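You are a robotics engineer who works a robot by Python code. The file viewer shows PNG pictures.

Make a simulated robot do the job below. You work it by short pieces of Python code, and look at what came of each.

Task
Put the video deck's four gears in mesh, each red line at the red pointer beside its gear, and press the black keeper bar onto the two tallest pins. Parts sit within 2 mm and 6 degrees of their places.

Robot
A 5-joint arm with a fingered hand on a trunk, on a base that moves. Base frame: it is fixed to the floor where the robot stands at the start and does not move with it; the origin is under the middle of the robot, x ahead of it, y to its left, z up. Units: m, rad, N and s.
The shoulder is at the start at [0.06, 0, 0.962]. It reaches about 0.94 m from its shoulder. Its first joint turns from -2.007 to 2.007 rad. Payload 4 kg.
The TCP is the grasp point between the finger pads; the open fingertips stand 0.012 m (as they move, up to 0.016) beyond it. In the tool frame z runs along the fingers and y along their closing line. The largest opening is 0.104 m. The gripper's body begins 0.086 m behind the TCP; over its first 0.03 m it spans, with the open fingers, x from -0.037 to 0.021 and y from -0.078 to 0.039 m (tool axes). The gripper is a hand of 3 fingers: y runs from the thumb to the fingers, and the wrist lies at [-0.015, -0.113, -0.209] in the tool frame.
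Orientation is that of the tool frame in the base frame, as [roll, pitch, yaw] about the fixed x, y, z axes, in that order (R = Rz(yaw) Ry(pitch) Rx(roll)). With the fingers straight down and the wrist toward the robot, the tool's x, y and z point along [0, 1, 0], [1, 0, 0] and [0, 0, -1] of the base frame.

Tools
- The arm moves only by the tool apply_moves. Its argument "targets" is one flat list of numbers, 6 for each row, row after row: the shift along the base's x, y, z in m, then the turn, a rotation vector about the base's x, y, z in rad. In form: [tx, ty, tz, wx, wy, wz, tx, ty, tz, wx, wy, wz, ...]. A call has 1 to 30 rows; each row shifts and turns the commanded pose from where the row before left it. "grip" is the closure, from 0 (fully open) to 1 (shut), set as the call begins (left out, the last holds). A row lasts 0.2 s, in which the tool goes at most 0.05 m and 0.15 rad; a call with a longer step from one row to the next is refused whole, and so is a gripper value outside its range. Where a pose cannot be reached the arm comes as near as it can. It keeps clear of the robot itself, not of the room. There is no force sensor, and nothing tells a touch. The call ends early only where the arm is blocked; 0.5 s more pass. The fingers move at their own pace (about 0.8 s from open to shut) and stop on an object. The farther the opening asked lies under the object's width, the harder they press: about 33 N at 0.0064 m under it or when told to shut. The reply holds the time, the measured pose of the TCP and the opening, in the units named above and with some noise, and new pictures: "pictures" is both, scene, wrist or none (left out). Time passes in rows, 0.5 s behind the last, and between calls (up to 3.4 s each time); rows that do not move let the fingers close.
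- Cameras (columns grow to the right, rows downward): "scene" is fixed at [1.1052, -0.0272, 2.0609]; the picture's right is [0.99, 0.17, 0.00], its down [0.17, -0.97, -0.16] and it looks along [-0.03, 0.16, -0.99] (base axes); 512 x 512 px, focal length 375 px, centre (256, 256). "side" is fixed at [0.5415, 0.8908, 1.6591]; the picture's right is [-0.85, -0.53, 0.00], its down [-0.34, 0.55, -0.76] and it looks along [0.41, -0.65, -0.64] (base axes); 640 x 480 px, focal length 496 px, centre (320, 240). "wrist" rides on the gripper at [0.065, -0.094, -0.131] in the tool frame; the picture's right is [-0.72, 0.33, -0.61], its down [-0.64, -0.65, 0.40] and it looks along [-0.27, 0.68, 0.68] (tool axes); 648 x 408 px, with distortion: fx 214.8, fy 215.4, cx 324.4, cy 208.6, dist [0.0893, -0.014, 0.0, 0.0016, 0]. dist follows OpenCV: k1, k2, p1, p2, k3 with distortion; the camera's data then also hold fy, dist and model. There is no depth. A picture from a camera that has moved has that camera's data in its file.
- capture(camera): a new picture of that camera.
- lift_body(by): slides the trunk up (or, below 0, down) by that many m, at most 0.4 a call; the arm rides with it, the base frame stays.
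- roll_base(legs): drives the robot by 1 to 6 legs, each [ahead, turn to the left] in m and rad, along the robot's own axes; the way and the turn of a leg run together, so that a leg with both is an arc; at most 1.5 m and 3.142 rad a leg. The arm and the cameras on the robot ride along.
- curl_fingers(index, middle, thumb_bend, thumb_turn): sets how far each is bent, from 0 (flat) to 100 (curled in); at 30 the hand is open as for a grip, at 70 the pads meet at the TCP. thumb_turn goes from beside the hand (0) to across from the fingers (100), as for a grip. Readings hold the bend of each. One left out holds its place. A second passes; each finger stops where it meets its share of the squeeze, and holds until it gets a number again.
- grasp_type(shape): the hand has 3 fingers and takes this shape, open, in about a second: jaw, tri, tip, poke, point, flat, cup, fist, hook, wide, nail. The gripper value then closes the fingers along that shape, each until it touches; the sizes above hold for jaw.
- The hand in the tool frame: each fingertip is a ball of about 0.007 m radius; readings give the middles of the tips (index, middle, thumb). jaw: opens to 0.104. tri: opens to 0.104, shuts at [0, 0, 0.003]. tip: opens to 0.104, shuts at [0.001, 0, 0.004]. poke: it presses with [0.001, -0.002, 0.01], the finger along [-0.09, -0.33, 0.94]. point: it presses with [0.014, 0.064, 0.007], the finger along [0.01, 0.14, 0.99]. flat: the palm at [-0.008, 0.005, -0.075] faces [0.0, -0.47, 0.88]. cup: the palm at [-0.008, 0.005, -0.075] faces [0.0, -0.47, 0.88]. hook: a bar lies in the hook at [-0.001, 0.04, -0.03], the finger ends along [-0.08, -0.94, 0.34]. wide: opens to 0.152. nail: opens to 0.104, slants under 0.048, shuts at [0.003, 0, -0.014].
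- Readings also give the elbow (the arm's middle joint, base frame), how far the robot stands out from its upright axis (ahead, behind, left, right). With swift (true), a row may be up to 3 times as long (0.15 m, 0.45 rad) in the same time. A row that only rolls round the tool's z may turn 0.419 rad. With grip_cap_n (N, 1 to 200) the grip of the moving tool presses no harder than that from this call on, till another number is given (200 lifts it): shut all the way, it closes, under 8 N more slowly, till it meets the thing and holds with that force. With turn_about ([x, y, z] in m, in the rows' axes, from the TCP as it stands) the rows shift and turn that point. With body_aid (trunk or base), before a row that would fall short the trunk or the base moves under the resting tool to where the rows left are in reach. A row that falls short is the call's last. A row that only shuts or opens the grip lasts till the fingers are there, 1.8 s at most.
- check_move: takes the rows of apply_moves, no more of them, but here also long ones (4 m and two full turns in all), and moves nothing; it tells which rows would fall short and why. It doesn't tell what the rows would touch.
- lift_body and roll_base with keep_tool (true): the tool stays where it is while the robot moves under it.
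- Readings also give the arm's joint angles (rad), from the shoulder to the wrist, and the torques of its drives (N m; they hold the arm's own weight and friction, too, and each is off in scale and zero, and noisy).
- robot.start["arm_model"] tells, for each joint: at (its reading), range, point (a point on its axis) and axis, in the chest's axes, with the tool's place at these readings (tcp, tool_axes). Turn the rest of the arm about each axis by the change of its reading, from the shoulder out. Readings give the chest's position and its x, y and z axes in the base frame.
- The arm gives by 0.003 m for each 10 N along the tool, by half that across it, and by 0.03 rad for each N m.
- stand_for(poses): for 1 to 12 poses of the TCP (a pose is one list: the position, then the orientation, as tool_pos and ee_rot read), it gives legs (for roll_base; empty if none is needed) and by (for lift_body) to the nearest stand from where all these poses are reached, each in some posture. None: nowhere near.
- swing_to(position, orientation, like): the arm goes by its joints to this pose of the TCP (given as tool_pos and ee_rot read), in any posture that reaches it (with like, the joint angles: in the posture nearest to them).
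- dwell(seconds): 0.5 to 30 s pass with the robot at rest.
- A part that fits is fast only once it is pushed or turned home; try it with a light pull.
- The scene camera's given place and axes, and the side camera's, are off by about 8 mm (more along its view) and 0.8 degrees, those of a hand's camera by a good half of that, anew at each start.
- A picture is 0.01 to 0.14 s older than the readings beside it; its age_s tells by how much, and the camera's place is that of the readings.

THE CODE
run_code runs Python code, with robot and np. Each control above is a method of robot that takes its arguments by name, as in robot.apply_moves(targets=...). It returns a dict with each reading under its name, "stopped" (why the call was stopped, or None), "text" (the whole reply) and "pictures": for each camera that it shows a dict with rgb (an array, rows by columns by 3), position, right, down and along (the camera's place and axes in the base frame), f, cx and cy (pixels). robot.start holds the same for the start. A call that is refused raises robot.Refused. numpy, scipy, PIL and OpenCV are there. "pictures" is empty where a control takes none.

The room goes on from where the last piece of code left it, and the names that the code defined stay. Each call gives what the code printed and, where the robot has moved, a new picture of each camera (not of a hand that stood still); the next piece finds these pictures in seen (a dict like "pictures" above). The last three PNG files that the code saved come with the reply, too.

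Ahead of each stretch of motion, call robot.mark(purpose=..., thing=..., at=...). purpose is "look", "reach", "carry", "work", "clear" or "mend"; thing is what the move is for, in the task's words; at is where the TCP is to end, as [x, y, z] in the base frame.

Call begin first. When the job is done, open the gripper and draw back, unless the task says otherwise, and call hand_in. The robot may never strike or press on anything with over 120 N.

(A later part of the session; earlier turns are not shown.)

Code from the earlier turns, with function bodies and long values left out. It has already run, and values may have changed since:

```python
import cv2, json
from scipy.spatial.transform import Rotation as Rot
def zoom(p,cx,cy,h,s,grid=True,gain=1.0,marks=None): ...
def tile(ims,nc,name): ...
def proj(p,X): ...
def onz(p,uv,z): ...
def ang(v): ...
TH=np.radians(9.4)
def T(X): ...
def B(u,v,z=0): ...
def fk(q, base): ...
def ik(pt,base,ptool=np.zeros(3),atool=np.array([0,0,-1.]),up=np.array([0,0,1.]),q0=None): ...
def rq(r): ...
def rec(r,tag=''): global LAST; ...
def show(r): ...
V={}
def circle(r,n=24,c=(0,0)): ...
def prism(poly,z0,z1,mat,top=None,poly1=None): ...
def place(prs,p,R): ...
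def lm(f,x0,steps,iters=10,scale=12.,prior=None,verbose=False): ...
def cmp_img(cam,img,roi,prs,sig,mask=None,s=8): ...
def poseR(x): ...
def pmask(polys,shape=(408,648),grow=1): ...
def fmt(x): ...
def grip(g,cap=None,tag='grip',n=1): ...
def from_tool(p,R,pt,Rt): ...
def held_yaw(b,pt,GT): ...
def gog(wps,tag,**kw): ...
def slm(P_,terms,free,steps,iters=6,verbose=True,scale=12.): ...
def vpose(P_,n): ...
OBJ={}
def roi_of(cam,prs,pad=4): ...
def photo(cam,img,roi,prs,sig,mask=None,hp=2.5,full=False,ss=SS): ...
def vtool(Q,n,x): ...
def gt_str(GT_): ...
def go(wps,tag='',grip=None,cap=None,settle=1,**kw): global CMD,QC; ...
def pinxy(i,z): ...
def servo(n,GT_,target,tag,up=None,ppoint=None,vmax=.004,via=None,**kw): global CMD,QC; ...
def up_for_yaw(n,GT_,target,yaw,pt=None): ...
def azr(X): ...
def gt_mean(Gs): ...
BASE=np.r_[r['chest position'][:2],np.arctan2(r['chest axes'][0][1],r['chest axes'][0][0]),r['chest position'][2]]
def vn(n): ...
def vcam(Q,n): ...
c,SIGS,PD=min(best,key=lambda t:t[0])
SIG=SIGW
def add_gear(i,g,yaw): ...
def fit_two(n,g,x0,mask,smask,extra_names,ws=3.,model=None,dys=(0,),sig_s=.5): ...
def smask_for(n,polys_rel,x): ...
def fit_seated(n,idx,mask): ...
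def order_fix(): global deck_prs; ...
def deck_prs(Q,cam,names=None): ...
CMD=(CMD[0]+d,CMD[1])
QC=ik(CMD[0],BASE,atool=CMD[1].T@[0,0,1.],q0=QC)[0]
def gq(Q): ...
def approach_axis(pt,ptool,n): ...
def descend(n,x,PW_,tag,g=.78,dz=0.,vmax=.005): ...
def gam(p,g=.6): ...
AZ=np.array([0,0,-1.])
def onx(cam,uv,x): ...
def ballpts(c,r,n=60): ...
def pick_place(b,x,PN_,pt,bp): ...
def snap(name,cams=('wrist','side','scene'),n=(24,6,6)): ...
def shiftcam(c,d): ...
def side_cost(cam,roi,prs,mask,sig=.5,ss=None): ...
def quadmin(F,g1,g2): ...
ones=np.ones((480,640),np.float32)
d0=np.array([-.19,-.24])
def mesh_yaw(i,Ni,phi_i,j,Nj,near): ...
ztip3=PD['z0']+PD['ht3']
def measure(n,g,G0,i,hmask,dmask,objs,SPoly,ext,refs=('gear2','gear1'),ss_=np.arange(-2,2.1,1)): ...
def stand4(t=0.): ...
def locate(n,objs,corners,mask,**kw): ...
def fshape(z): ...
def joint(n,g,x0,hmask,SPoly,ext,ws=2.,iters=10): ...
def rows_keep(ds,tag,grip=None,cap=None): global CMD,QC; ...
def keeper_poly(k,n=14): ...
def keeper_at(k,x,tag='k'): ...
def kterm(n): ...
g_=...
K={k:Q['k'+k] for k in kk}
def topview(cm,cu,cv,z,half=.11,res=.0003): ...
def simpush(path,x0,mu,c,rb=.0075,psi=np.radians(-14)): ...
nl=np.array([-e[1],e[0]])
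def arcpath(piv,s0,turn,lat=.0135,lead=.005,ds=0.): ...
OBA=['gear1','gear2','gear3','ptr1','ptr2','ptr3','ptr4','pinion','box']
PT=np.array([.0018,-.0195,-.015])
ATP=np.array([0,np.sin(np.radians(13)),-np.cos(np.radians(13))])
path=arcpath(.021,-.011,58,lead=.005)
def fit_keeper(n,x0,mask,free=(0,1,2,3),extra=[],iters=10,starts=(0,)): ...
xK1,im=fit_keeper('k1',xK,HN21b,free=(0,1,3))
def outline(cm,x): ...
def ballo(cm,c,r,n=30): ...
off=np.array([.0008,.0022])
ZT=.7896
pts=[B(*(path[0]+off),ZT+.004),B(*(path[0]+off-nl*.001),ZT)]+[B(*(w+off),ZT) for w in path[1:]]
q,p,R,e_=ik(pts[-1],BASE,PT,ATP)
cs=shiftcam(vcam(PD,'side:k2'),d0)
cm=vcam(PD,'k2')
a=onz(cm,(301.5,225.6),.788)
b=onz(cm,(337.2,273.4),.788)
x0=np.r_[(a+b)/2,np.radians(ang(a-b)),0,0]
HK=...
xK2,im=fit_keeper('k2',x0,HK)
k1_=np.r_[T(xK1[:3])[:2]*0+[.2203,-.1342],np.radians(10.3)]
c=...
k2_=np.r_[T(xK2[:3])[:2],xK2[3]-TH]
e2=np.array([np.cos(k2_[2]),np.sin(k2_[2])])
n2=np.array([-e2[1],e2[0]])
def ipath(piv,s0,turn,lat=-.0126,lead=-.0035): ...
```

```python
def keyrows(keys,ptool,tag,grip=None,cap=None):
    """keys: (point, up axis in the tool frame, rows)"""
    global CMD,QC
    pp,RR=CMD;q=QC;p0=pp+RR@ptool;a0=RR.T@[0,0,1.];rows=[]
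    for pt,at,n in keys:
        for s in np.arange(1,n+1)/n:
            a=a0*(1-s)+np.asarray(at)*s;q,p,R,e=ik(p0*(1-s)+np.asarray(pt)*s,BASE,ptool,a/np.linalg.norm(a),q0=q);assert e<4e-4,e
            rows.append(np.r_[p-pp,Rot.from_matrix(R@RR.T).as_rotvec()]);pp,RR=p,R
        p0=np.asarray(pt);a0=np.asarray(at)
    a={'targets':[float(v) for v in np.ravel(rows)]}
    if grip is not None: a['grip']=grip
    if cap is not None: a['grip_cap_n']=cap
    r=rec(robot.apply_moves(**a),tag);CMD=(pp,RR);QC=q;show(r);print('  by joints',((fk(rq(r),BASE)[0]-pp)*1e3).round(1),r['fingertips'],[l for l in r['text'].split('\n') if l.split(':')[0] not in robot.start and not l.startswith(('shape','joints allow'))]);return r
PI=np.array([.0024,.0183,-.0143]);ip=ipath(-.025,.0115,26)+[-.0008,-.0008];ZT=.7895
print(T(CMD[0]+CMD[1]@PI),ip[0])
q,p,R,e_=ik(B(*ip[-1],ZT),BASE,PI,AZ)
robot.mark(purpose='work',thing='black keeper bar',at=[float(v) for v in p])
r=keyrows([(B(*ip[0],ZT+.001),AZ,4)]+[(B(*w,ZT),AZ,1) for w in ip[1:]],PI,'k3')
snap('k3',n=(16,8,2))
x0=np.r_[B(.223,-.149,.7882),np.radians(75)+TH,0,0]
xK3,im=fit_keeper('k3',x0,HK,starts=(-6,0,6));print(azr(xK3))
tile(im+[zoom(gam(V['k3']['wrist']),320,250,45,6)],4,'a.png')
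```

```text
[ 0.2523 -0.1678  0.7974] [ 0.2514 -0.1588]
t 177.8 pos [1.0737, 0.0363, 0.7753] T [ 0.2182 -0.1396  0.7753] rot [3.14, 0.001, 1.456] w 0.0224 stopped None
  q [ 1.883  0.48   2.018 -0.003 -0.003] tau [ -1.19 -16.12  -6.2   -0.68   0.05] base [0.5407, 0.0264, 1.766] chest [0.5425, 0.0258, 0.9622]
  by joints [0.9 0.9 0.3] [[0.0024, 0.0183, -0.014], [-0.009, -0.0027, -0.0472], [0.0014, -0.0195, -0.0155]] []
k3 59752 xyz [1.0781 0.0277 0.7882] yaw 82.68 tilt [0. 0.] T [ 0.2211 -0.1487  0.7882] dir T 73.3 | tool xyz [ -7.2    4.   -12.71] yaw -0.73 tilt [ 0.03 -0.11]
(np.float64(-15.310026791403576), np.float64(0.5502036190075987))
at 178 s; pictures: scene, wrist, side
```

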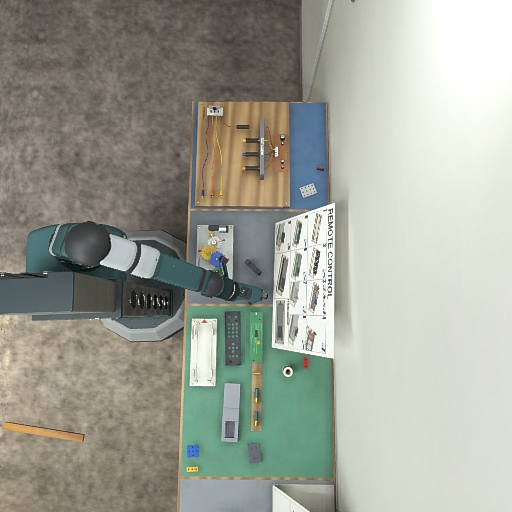

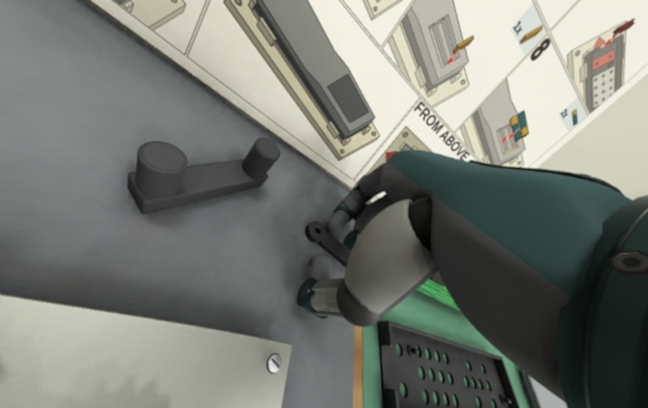

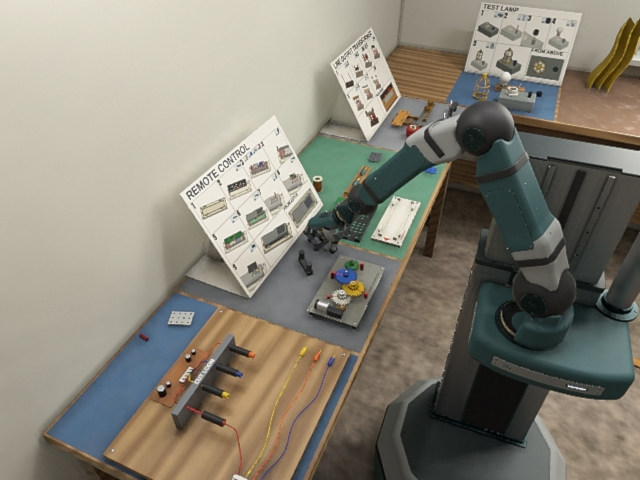

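```python
p,R=vpose(PD,'k3');gt=vtool(PD,'k3',xK3);d=R@np.array([gt[0][0]-.0045,gt[0][1]+.0022,0]);d[2]=0;print(d)
p0=CMD[0].copy()
robot.mark(purpose='reach',thing='black keeper bar',at=[float(v) for v in p0+d+[0,0,-.0025]])
r=keyrows([(p0+d*.5+R@np.array([0,.0015,0])+[0,0,.001],AZ,1),(p0+d+[0,0,.001],AZ,2),(p0+d+[0,0,-.0026],AZ,2)],np.zeros(3),'k4')
snap('k4',n=(16,8,2))
HK=pmask([[(307,261),(312,255),(321,252.5),(330,256),(333,266),(333,278),(350,277),(350,330),(290,320),(295,291),(306,278)],[(324,229),(330,236),(340,236),(352,212),(360,190),(335,205)],[(342,244),(350,230),(380,220),(380,290),(343,290),(344,265),(347,252)]],grow=1)
xK4,im=fit_keeper('k4',xK3,HK)
tile(im+[zoom(gam(V['k3']['wrist']),320,250,45,6),zoom(gam(V['k4']['wrist']),320,250,45,6)],3,'k4.png')
```

```text
[ 0.0048 -0.0123  0.    ]
t 179.1 pos [1.078, 0.0227, 0.7744] T [ 0.2202 -0.1537  0.7744] rot [-3.141, 0.003, 1.435] w 0.0225 stopped None
  q [ 1.904  0.496  1.998  0.002 -0.005] tau [ -0.58 -15.67  -6.05  -0.66  -0.01] base [0.5407, 0.0264, 1.766] chest [0.5423, 0.0258, 0.9622]
  by joints [0.2 1.  0.7] [[0.0024, 0.0183, -0.014], [-0.009, -0.0027, -0.0472], [0.0014, -0.0195, -0.0155]] []
k4 79905 xyz [1.0787 0.0269 0.7872] yaw 83.03 tilt [0. 0.] T [ 0.2216 -0.1496  0.7872] dir T 73.6 | tool xyz [  3.72  -0.85 -13.97] yaw 0.73 tilt [-0.02 -0.18]
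at 179 s; pictures: scene, wrist, side, k4.png
```

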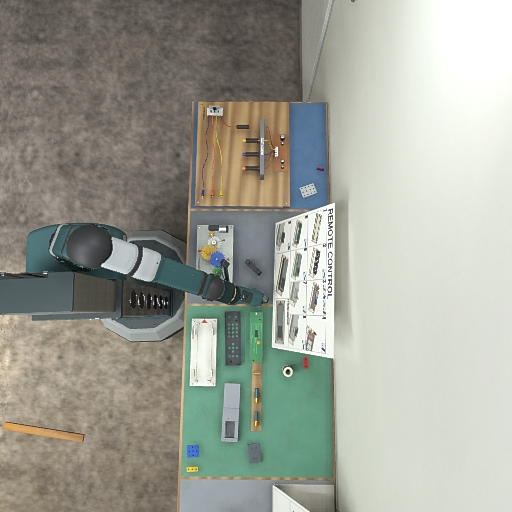

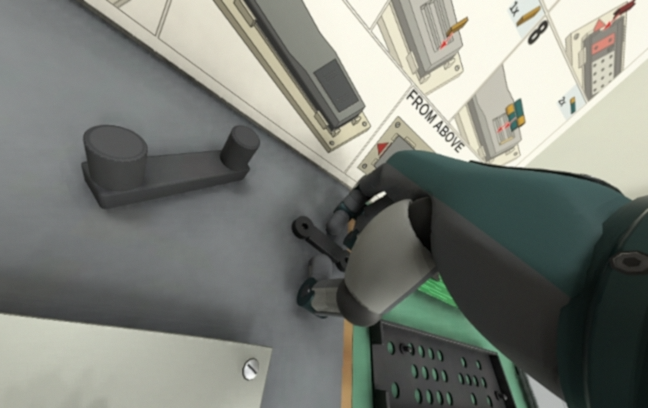

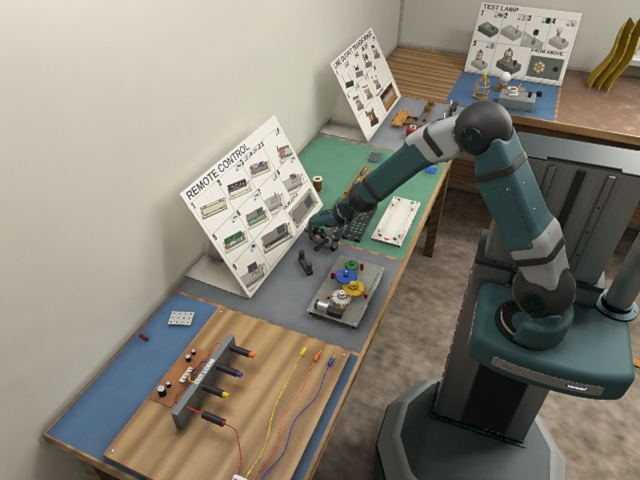

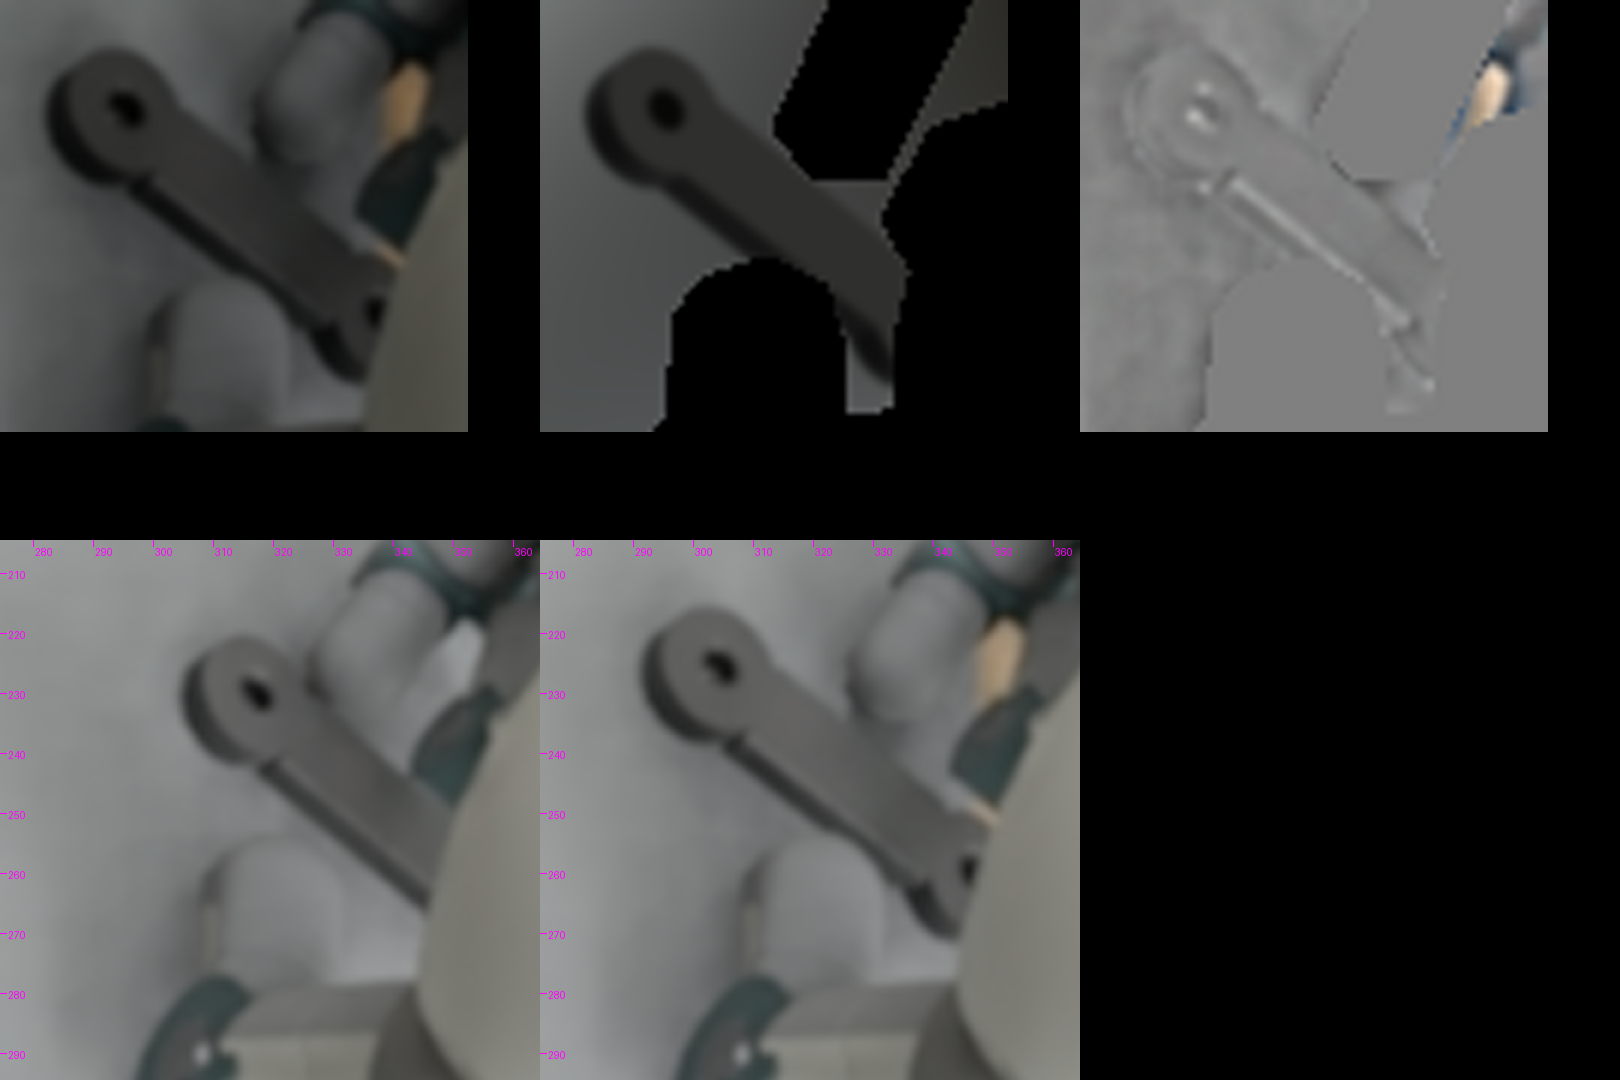

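```python
r=keyrows([(CMD[0]+CMD[1]@np.array([0,.0005,0])+[0,0,-.002],AZ,1)],np.zeros(3),'k5a')
r=grip(1.0,5,'k5')
snap('k5',n=(3,1,1))
robot.mark(purpose='carry',thing='black keeper bar',at=[float((PD['x3']+PD['x4'])/2),float((PD['y3']+PD['y4'])/2),float(ztip3-.012)])
r=keyrows([(CMD[0]+[0,0,.013],AZ,2)],np.zeros(3),'k6')
snap('k6',n=(3,1,1))
tile([zoom(gam(V[n]['wrist']),320,248,40,7) for n in('k4','k5','k6')],3,'k6.png')
```

```text
t 179.8 pos [1.0785, 0.0226, 0.7739] T [ 0.2207 -0.1539  0.7739] rot [3.141, 0.003, 1.435] w 0.022 stopped None
  q [ 1.904  0.497  1.997 -0.002 -0.005] tau [ -1.08 -12.84  -5.28  -0.16  -0.01] base [0.5407, 0.0264, 1.766] chest [0.5422, 0.0257, 0.9623]
  by joints [0.8 0.9 2.9] [[0.0032, 0.0183, -0.0137], [-0.009, -0.0027, -0.0472], [0.0014, -0.0195, -0.0155]] []
t 180.5 pos [1.0786, 0.0233, 0.7723] T [ 0.2209 -0.1532  0.7723] rot [3.138, 0.004, 1.438] w 0.0105 stopped None
  q [ 1.904  0.497  1.997 -0.002 -0.005] tau [ -0.87 -13.45  -4.8    0.01  -0.05] base [0.5407, 0.0264, 1.766] chest [0.5422, 0.0258, 0.9622]
  tips [[0.0044, 0.01, -0.0141], [-0.009, -0.0027, -0.0472], [0.0039, -0.0143, -0.0147]] [74.0, 93.0, 50.0, 100.0]
t 181.4 pos [1.079, 0.0226, 0.7837] T [ 0.2212 -0.1539  0.7837] rot [-3.141, 0.003, 1.437] w 0.0067 stopped None
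  q [ 1.904  0.476  1.991  0.026 -0.007] tau [ -0.9  -15.7   -6.61  -0.71   0.03] base [0.5407, 0.0264, 1.766] chest [0.5424, 0.0258, 0.9622]
  by joints [1.6 0.7 0.5] [[0.0034, 0.0096, -0.0134], [-0.008, -0.0031, -0.0539], [0.0037, -0.0128, -0.015]] []
at 181 s; pictures: scene, wrist, side, k6.png
```

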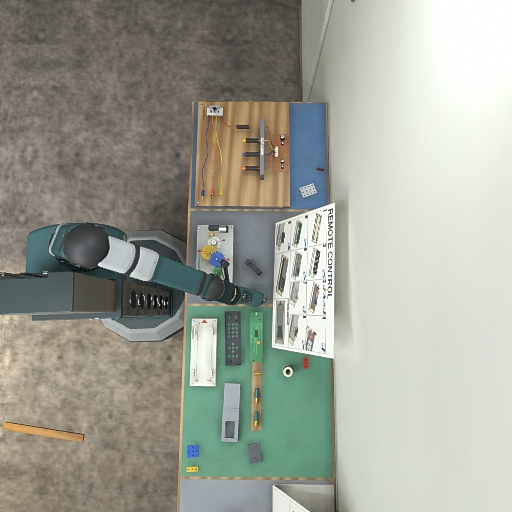

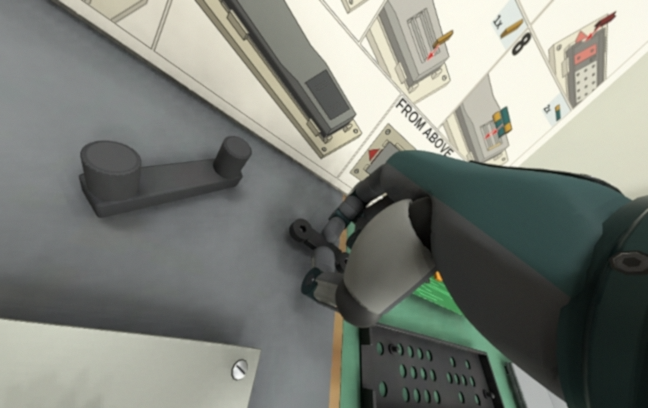

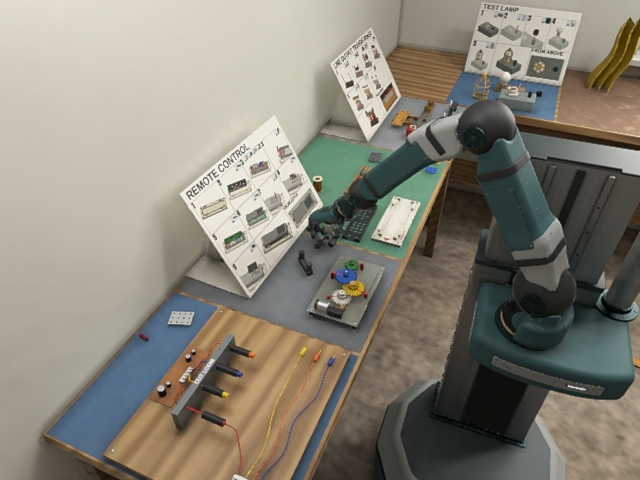

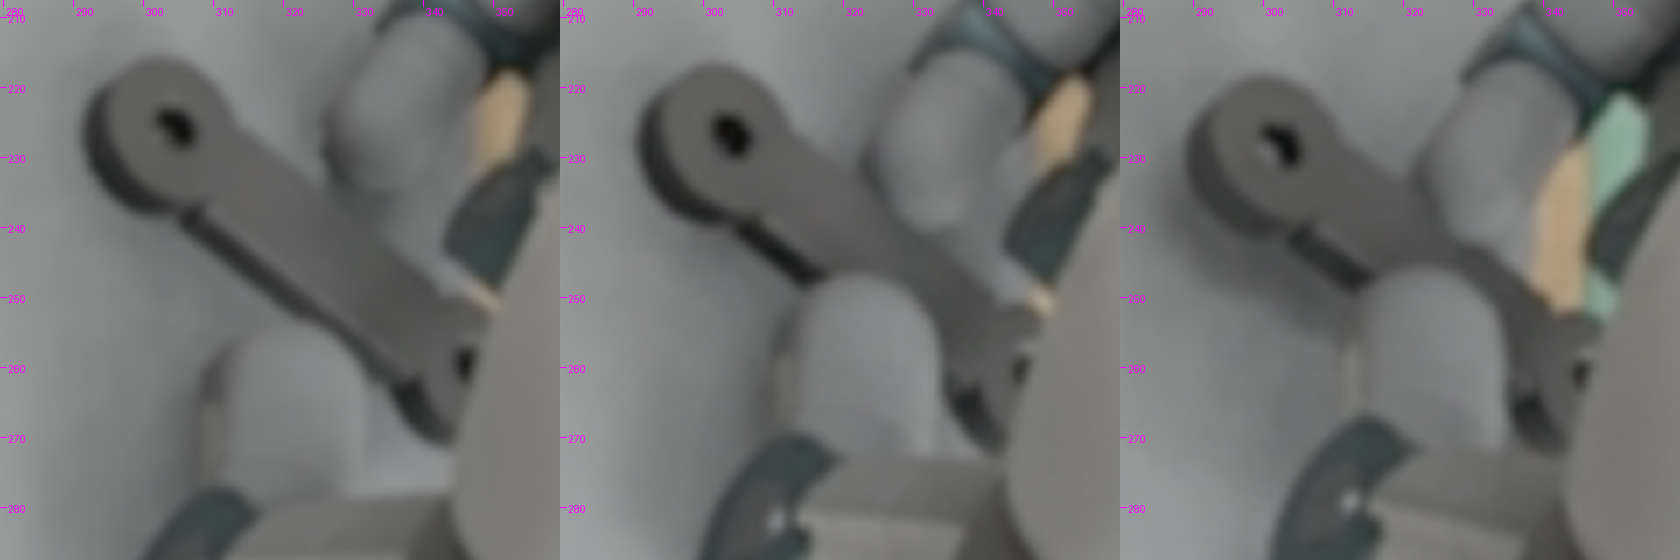

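```python
def keeper_at(k,x,tag='k',cam=None):
    R=poseR(x);L2=k['L']/2;a=L2-np.sqrt(k['Rb']**2-k['w']**2/4);w=k['w']/2
    bar=prism(np.array([[-a-.003,-w],[a+.003,-w],[a+.003,w],[-a-.003,w]]),-k['t']+k.get('db',0),-k.get('dt',0),tag+'s',tag+'top')
    def boss(s): return [prism(circle(k['Rb'],28,(s*L2,0)),-k['t'],0,tag+'s',tag+'top'),prism(circle(k['rh'],16,(s*L2,0)),0,0,None,tag+'hole')]
    def cap(s): return [prism(circle(k['Rb'],28,(s*L2,0)),-k.get('dt',0),0,tag+'s',tag+'top'),prism(circle(k['rh'],16,(s*L2,0)),0,0,None,tag+'hole')]
    n=1 if CAMPOS is None or (CAMPOS-x[:3])@R[:,0]>0 else -1     # the end nearer the camera is drawn last
    return place(boss(-n)+[bar]+cap(-n)+boss(n),x[:3],R)
CAMPOS=None
K.update(dt=.0006,db=.0003)
use={'k2':xK2,'k3':xK3,'k4':xK4};kk=['Rb','w','t','rh','dt','db'];ROI={n:roi_of(vcam(PD,n),keeper_at(K,x),6) for n,x in use.items()}
Q={'k'+k:K[k] for k in kk}
for n,x in use.items():
    for i in range(4): Q[f'{n}p{i}']=x[i]
HK2=HK*pmask([[(327,200),(340,200),(340,262),(333,262),(329,250)]],grow=1)
def kterm(n):
    cm=vcam(PD,n);return (lambda Q:photo(cm,cm['f32'],ROI[n],keeper_at(dict(K,**{k:Q['k'+k] for k in kk}),np.r_[[Q[f'{n}p{i}'] for i in range(4)],0,0]),SIG,HK2 if n=='k2' else HK,ss=10),['k'+k for k in kk]+[f'{n}p{i}' for i in range(4)],True)
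Q,c,sd=slm(Q,[kterm(n) for n in use]+[((lambda Q:np.array([Q['k3p2']-Q['k2p2'],Q['k4p2']-Q['k2p2']+.0007])/.0005*40),['k2p2','k3p2','k4p2'],False)],list(Q),lambda k:.008 if k.endswith('p3') else 2.5e-4,iters=14,verbose=False)
print(c,{k:round(v*1e3,2) for k,v in Q.items()})
K.update({k:Q['k'+k] for k in kk});xK4=np.r_[[Q[f'k4p{i}'] for i in range(4)],0,0];GK4=vtool(PD,'k4',xK4);print(gt_str(GK4))
HKc=pmask([[(311,255),(315,248),(322,245),(330,248),(334,256),(335,270),(350,272),(350,330),(290,320),(301,278),(311,266)],[(321,232),(324,238),(331,244),(337,239),(346,222),(360,190),(335,205),(327,221)],[(346,243),(349,232),(380,220),(380,290),(343,290),(344,265),(347,252)],[(336,240),(346,222),(352,222),(348,250),(340,251)]],grow=1)
xK6,im=fit_keeper('k6',from_tool(*vpose(PD,'k6'),GK4[0]+[0,-.001,.0015],GK4[1]),HKc,free=range(6),iters=15)
cm=vcam(PD,'k4');tile(cmp_img(cm,cm['f32'],ROI['k4'],keeper_at(K,xK4),SIG,HK,s=7)+im,3,'k6b.png')
```

```text
165794.921011191 {'kRb': np.float64(8.02), 'kw': np.float64(12.25), 'kt': np.float64(5.37), 'krh': np.float64(2.36), 'kdt': np.float64(0.35), 'kdb': np.float64(0.51), 'k2p0': np.float64(1090.45), 'k2p1': np.float64(21.71), 'k2p2': np.float64(788.29), 'k2p3': np.float64(1049.26), 'k3p0': np.float64(1078.13), 'k3p1': np.float64(27.69), 'k3p2': np.float64(788.25), 'k3p3': np.float64(1445.15), 'k4p0': np.float64(1078.57), 'k4p1': np.float64(27.0), 'k4p2': np.float64(787.54), 'k4p3': np.float64(1451.35)}
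tool xyz [  3.78  -0.98 -14.3 ] yaw 0.86 tilt [-0.02 -0.18]
k6 65441 xyz [1.0781 0.0275 0.7989] yaw 85.34 tilt [-0.37  2.29] T [ 0.2211 -0.149   0.7989] dir T 75.9 | tool xyz [  4.26  -3.4  -14.88] yaw 2.95 tilt [2.37 0.42]
at 181 s; pictures: k6b.png
```

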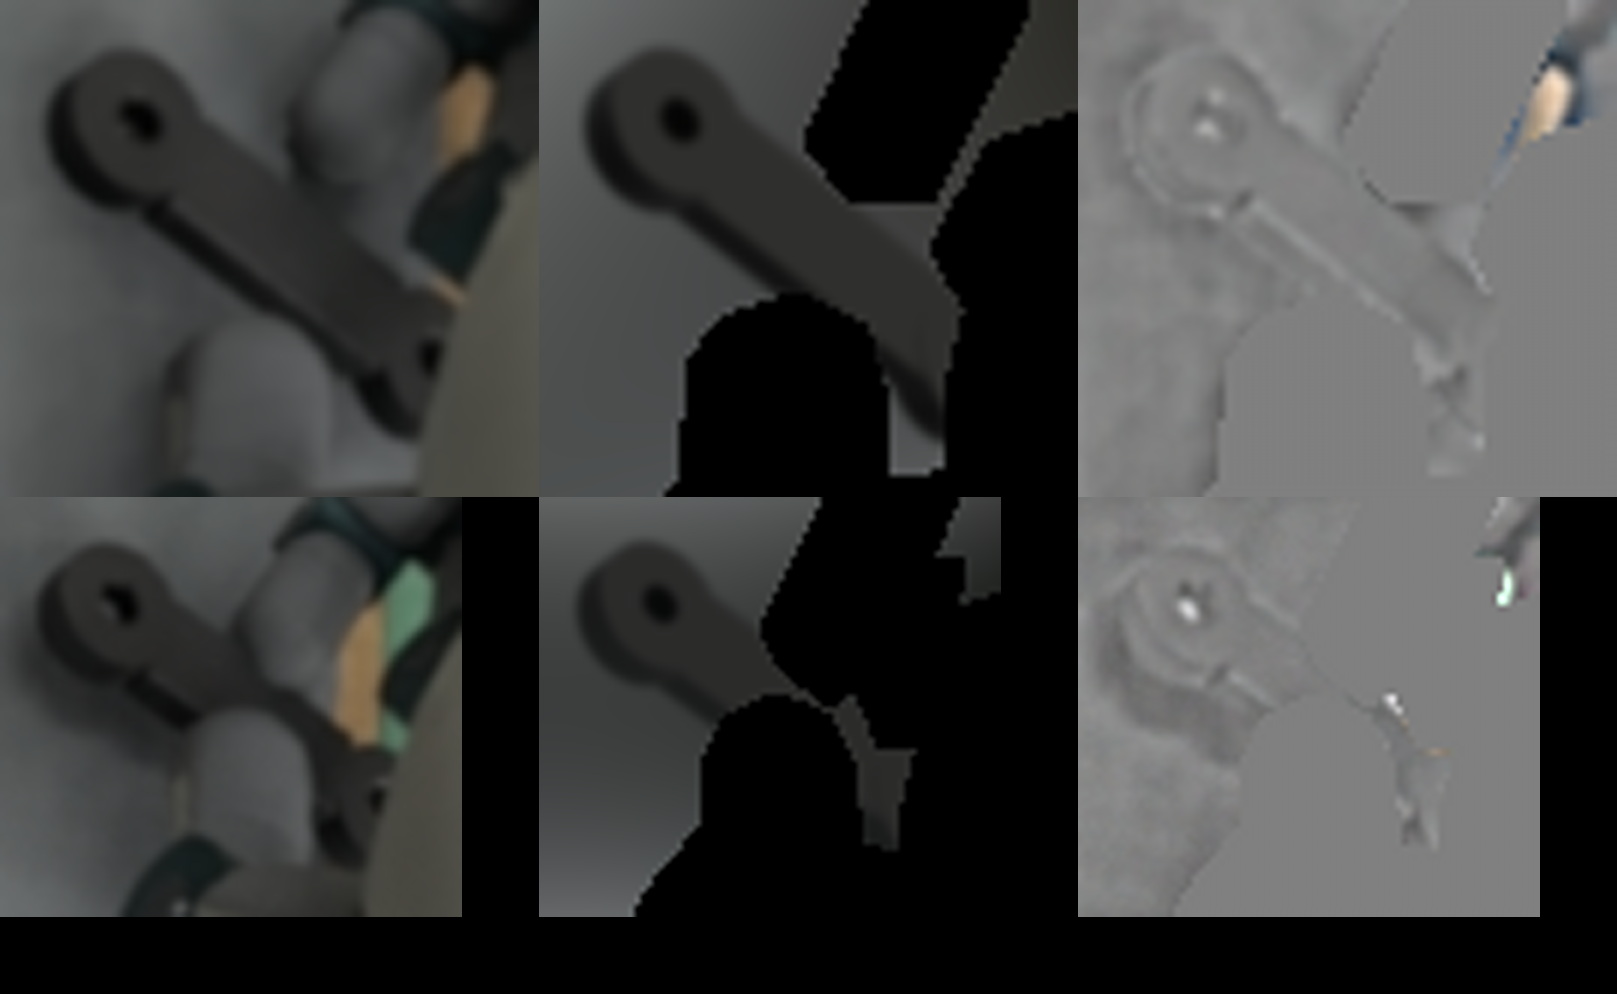

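```python
GT=vtool(PD,'k6',xK6)
pc=CMD[0]+CMD[1]@GT[0]
r=gog([pc+[-.006,.006,.02],B(.185,-.115,.845)],'k7',vmax=.02,cyl=False,settle=0)
snap('k7',n=(12,8,1))
HKd=pmask([[(311,255),(315,248),(322,245),(330,248),(334,256),(335,270),(350,272),(350,330),(290,320),(301,278),(311,266)],[(321,232),(324,238),(331,244),(337,239),(346,222),(360,190),(335,205),(327,221)],[(346,243),(349,232),(380,220),(380,290),(343,290),(344,265),(347,252)]],grow=1)
xK7,im=fit_keeper('k7',from_tool(*vpose(PD,'k7'),*GT),HKd,free=range(6),iters=15)
cs=shiftcam(vcam(PD,'side:k7'),d0);c=proj(cs,xK7[:3])[0]
tile(im+[zoom(gam(V[n]['wrist']),320,248,40,7) for n in('k6','k7')]+[zoom(gam(cs),c[0],c[1],18,15)],3,'k7.png')
```

```text
t 183.0 pos [1.0413, 0.0522, 0.8309] T [ 0.1888 -0.1186  0.8309] rot [3.101, -0.008, 1.468] w 0.007 stopped None
  q [1.859 0.278 2.149 0.031 0.01 ] tau [ -1.26 -12.22  -7.17  -0.68   0.05] base [0.5407, 0.0264, 1.766] chest [0.5423, 0.0258, 0.9622]
  rows 5 err mm [0.8 1.7 0.7] by joints [ 0.6  1.5 -0.1] rot [-0.05  0.22  0.27] tips [[0.0031, 0.0091, -0.0134], [-0.0077, -0.003, -0.0564], [0.0037, -0.0128, -0.015]] [75.0, 99.0, 50.0, 100.0]
k7 133229 xyz [1.0372 0.0568 0.8445] yaw 86.86 tilt [-0.95  2.94] T [ 0.1856 -0.1134  0.8445] dir T 77.5 | tool xyz [  4.39  -3.78 -14.49] yaw 2.68 tilt [4.98 1.6 ]
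at 183 s; pictures: scene, wrist, side, k7.png
```

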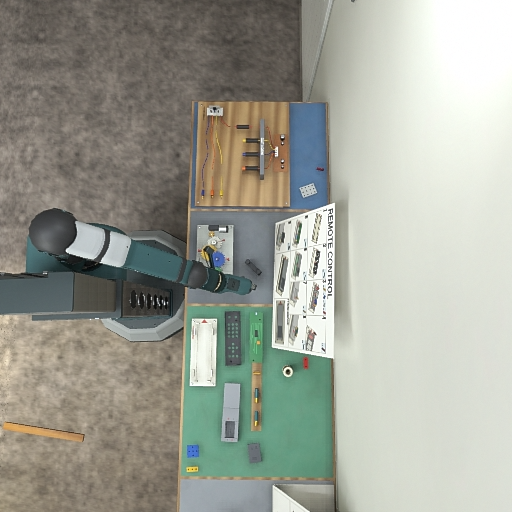

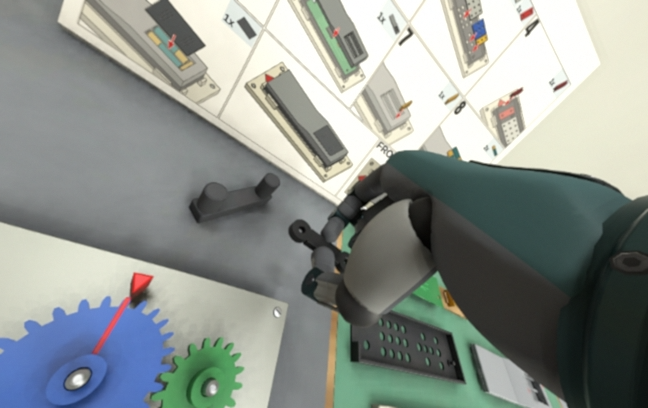

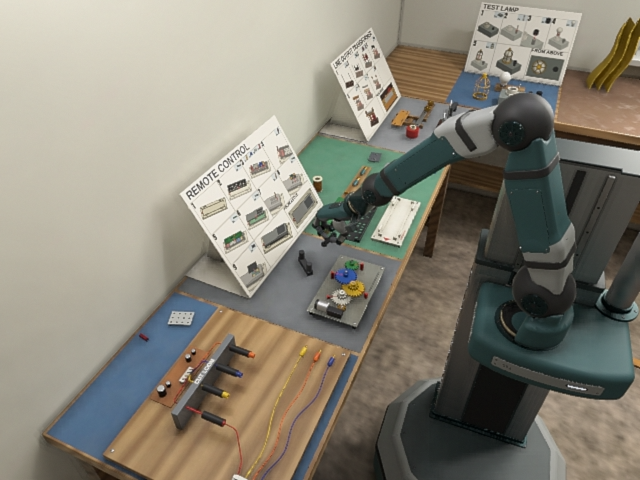

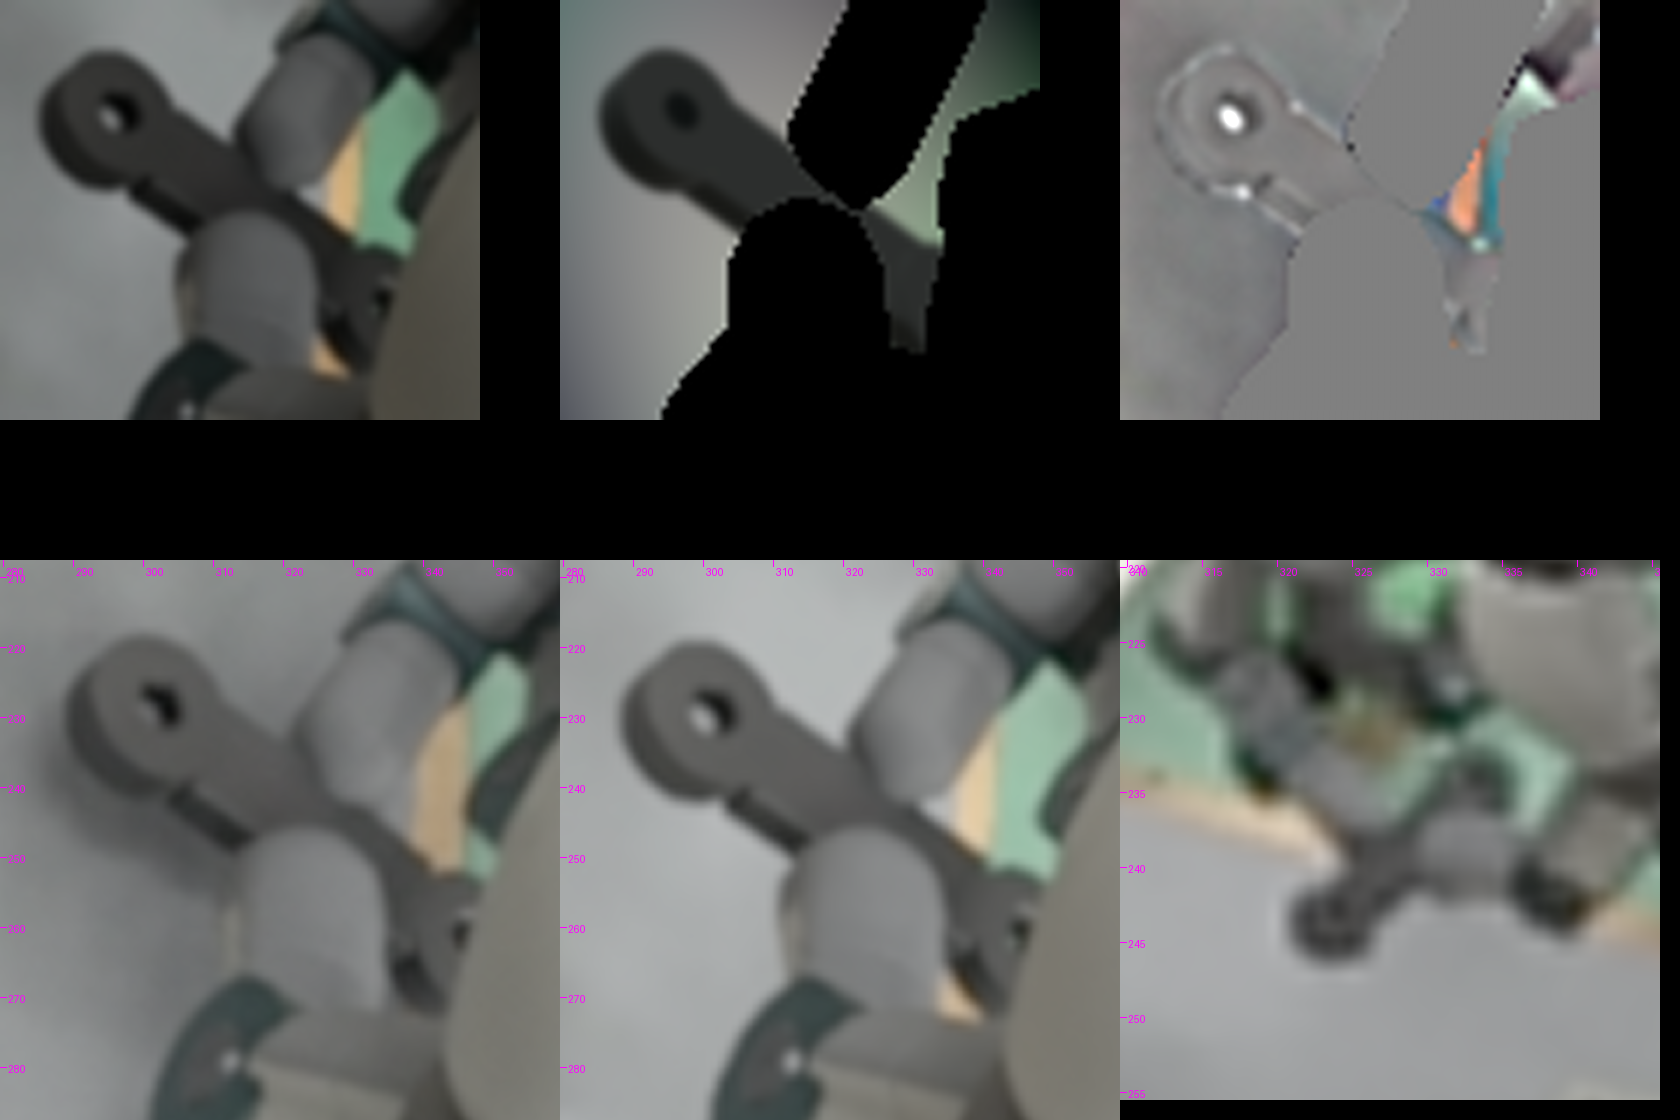

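```python
GT=gt_mean([vtool(PD,'k6',xK6),vtool(PD,'k7',xK7)]);GT=(GT[0]+np.array([-.376,.503,.779])*.001,GT[1]);print(gt_str(GT))
mid=(pinxy(3,0)+pinxy(4,0))/2;YK=ang(pinxy(3,0)-pinxy(4,0));print(YK,np.linalg.norm(pinxy(3,0)-pinxy(4,0)))
ztip=PD['z0']+PD['ht3']
tg=mid+[0,0,ztip+K['t']+.0065]
print('level yaw',held_yaw(BASE,tg,GT)[0])
for k in vn('k7'): PD[k]=0.
PD['k7_0'],PD['k7_1'],PD['k7_2']=-.0018,-.0012,.0004
u=up_for_yaw('k7',GT,tg,YK)
r=servo('k7',GT,tg,'k8',up=u,via=[(tg+xK7[:3])/2+[0,0,.008],tg+[.005,-.003,.004]],vmax=.022,settle=0)
snap('k8',n=(24,16,2))
cs=shiftcam(vcam(PD,'side:k8'),d0);c=proj(cs,tg)[0]
tile([zoom(gam(V['k8']['wrist'],.7),315,248,48,8),zoom(gam(cs,.7),c[0],c[1]+3,21,18)],2,'k8.png')
```

```text
tool xyz [  3.95  -3.09 -13.91] yaw 2.81 tilt [3.67 1.01]
98.33680780825297 0.0430533149896397
level yaw 91.85616026960018
  tilt needed 4.93
  offset seen-commanded mm [-1.15  0.34  0.32] deg [-0.05  0.22  0.27] yaw will be 98.36
t 184.8 pos [0.9538, 0.1026, 0.8355] T [ 0.1107 -0.0546  0.8355] rot [3.088, 0.07, 1.669] w 0.0071 stopped None
  q [ 1.749  0.056  2.442 -0.059 -0.108] tau [-1.25 -8.39 -6.96 -0.68  0.08] base [0.5407, 0.0264, 1.766] chest [0.5424, 0.0258, 0.9622]
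  rows 6 err mm [0.9 1.3 2.1] by joints [0.7 1.3 0.9] rot [-0.16  0.26  0.39] tips [[0.0041, 0.0091, -0.0143], [-0.0077, -0.003, -0.0564], [0.0035, -0.0138, -0.0149]] [75.0, 99.0, 50.0, 100.0]
at 185 s; pictures: scene, wrist, side, k8.png
```

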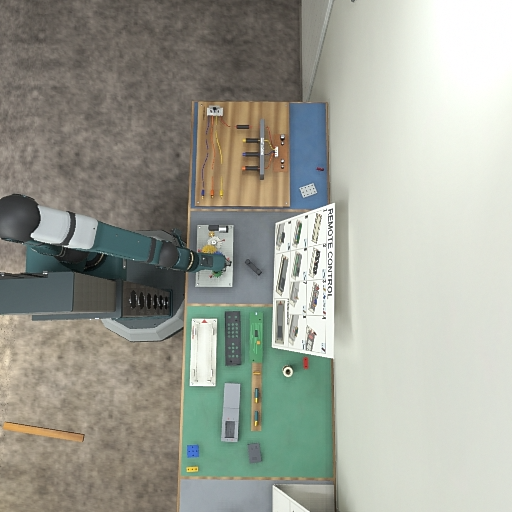

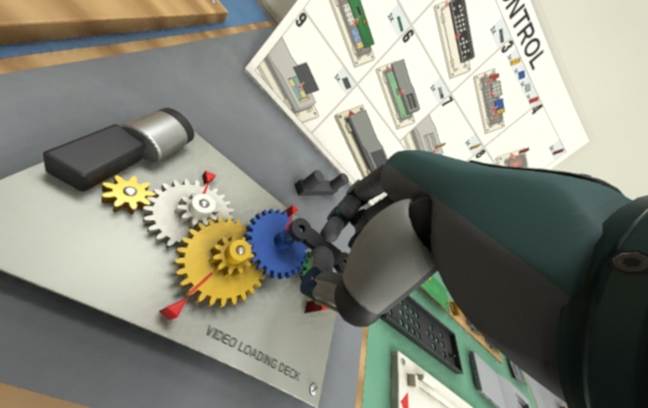

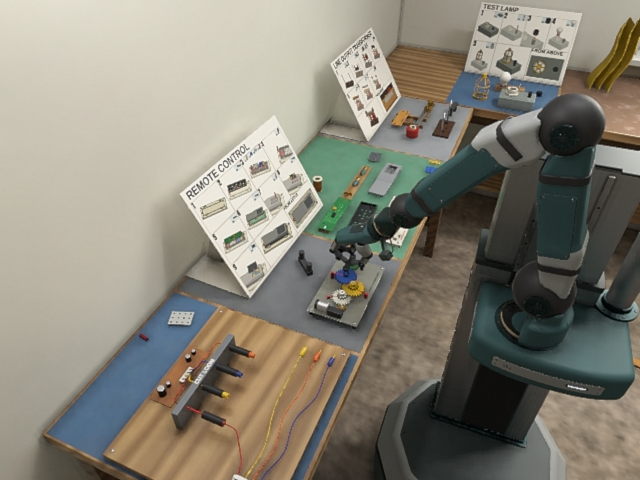

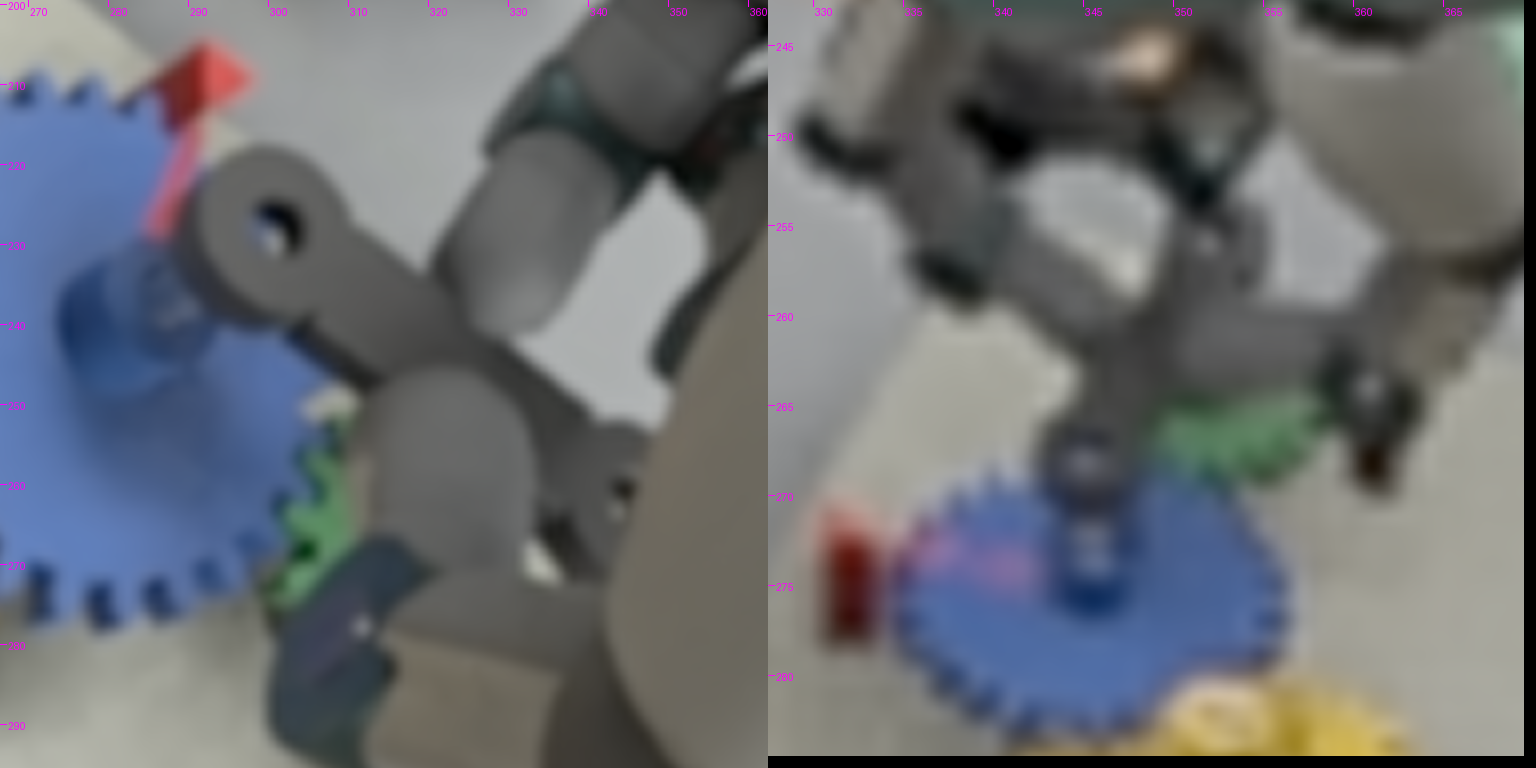

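```python
def keeper_cam(k,x,cam,tag='k'):
    R=poseR(x);L2=k['L']/2;a=L2-np.sqrt(k['Rb']**2-k['w']**2/4);w=k['w']/2;c=R.T@(cam['position']-x[:3])
    bar=prism(np.array([[-a-.003,-w],[a+.003,-w],[a+.003,w],[-a-.003,w]]),-k['t']+k['db'],-k['dt'],tag+'s',tag+'top')
    def hole(s):
        top=circle(k['rh'],24,(s*L2,0));bot=circle(k['rb'],24,(s*L2,0));f=c[2]/(c[2]+k['t']);bp=c[:2]+(bot-c[:2])*f
        ar,pl=cv2.intersectConvexConvex((top*1e3).astype(np.float32),(bp*1e3).astype(np.float32));o=[prism(top,0,0,None,tag+'hole')]
        o.append(prism(pl.reshape(-1,2)*1e-3 if pl is not None and len(pl)>2 else circle(1e-5,3,(s*L2,0)),0,0,None,tag+'thru%d'%s));return o
    boss=lambda s,z0:[prism(circle(k['Rb'],28,(s*L2,0)),z0,0,tag+'s',tag+'top')]
    n=1 if c[0]>0 else -1
    return place(boss(-n,-k['t'])+[bar]+boss(-n,-k['dt'])+hole(-n)+boss(n,-k['t'])+hole(n),x[:3],R)
K['rb']=.003;K['rh']=.0026
HANDK=pmask([[(287,229),(291,220),(299,216),(307,220),(312,227),(319,231),(328,215),(335,205),(356,182),(400,148),(648,148),(648,408),(520,408),(430,285),(380,325),(360,329),(340,315),(312,305),(299,290),(300,279),(310,266),(310,250),(301,242),(292,239)]],grow=2)
CORN=(0,1.6,1.75,3.2,3.5,3.7)
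locate('k8',OBA,(),HANDK,span=.004)
HKw=pmask([[(310,254),(314,247.5),(322,245),(330,248),(334,256),(333.5,266),(332,271),(345,272),(350,330),(290,320),(300,278),(310,266)],[(321,233),(323,238),(329,242),(335,240),(344,222),(360,190),(335,205),(326,221)],[(348,243),(350,232),(380,220),(380,290),(342,290),(345,266),(349,252)]],grow=1)
def smaskK(c): 
    P_=[[(349.5,259.5),(358,259.5),(361,256),(372,256),(372,272),(359,272),(358,264.5),(350,264.7)],[(328,240),(328,252),(336,259),(341,260),(345,263),(347.5,262),(348.5,259),(346,257),(342,254),(341,251),(349,251.5),(351,254.5),(353.5,254),(355,250),(362,258),(372,258),(372,240)]]
    return pmask([np.array(p)+c for p in P_],shape=(480,640),grow=0)
extK=['gear2','gear3','gear4','ptr3','ptr4']
SREF=proj(vcam(PD,'side:k8'),vpose(PD,'k8')[0])[0]
def holes(x):
    R=poseR(x);o=[]
    for s,i in((1,3),(-1,4)): b=x[:3]+R@[s*K['L']/2,0,-K['t']];o.append(np.r_[b[:2]-pinxy(i,0)[:2],b[2]-ztip]*1e3)
    return np.round(o,2).tolist()
def jointK(n,x0,ws=2.,keys=(),iters=12,mask=None,dside=None):
    cw=vcam(PD,n);csd=shiftcam(vcam(PD,'side:'+n),d0 if dside is None else dside);ew=deck_prs(PD,cw,extK);es=deck_prs(PD,csd,extK);mask=HKw if mask is None else mask
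    rw=roi_of(cw,keeper_at(K,x0),4);rs_=roi_of(csd,keeper_at(K,x0),2);sm=smaskK(proj(vcam(PD,'side:'+n),vpose(PD,n)[0])[0]-SREF);keys=list(keys)
    def f(z):
        k=dict(K,**dict(zip(keys,z[6:])));a=photo(cw,cw['f32'],rw,ew+keeper_cam(k,z[:6],cw),SIG,mask,ss=12)
        return np.r_[a,ws*photo(csd,csd['f32'],rs_,es+keeper_cam(k,z[:6],csd),.5,sm,ss=18)] if ws else a
    z,c,sd=lm(f,np.r_[x0,[K[k] for k in keys]],np.r_[[3e-4]*3,.008,.012,.03,[2e-4]*len(keys)],iters=iters);x=z[:6];k=dict(K,**dict(zip(keys,z[6:])))
    print(n,'ws',ws,round(c),fmt(x),'|',gt_str(vtool(PD,n,x)),'| holes',holes(x),(z[6:]*1e3).round(2))
    return x,k,cmp_img(cw,cw['f32'],rw,ew+keeper_cam(k,x,cw),SIG,mask,s=int(520/(rw[2]-rw[0])))+cmp_img(csd,csd['f32'],rs_,es+keeper_cam(k,x,csd),.5,sm,s=int(520/(rs_[3]-rs_[1])))
x0=from_tool(*vpose(PD,'k8'),*GT)
csd=vcam(PD,'side:k8')
for ob in['gear2','gear1']:
    roi=roi_of(csd,OBJ[ob][0](PD),3);prs=deck_prs(PD,csd,['gear1','gear2','gear3','ptr1','ptr2','ptr3','pinion']);print(ob,quadmin(lambda a,b:side_cost(shiftcam(csd,(a,b)),roi,prs,ones),g_:=np.linspace(-.6,.6,7),g_)[0])
xk8,k_,im=jointK('k8',x0,keys=['rh','rb'])
K.update(rh=k_['rh'],rb=k_['rb'])
for ws in(0,4): jointK('k8',xk8,ws=ws)
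tile(im,3,'k8b.png')
```

```text
k8 cam corr [-1.25 -1.21  0.1   1.91  1.58  0.64] 5289111
gear2 [-0.2298 -0.2542]
gear1 [-0.0942 -0.3012]
k8 ws 2.0 236419 xyz [0.9472 0.1066 0.8479] yaw 96.30 tilt [-4.76 -2.92] | tool xyz [  4.77  -3.85 -14.13] yaw 0.52 tilt [0.57 1.15] | holes [[0.85, 0.07, 5.42], [-0.76, -0.02, 9.21]] [2.55 3.8 ]
k8 ws 0 162144 xyz [0.9468 0.1067 0.8486] yaw 95.72 tilt [-5.63 -2.13] | tool xyz [  4.9   -4.27 -14.81] yaw -0.00 tilt [1.45 1.94] | holes [[0.51, 0.11, 5.78], [-1.51, 0.04, 10.15]] []
k8 ws 4 348750 xyz [0.9472 0.1067 0.848 ] yaw 96.41 tilt [-4.64 -2.99] | tool xyz [  4.86  -3.92 -14.19] yaw 0.62 tilt [0.48 1.03] | holes [[0.74, 0.16, 5.5], [-0.79, 0.08, 9.22]] []
at 185 s; pictures: k8b.png
```

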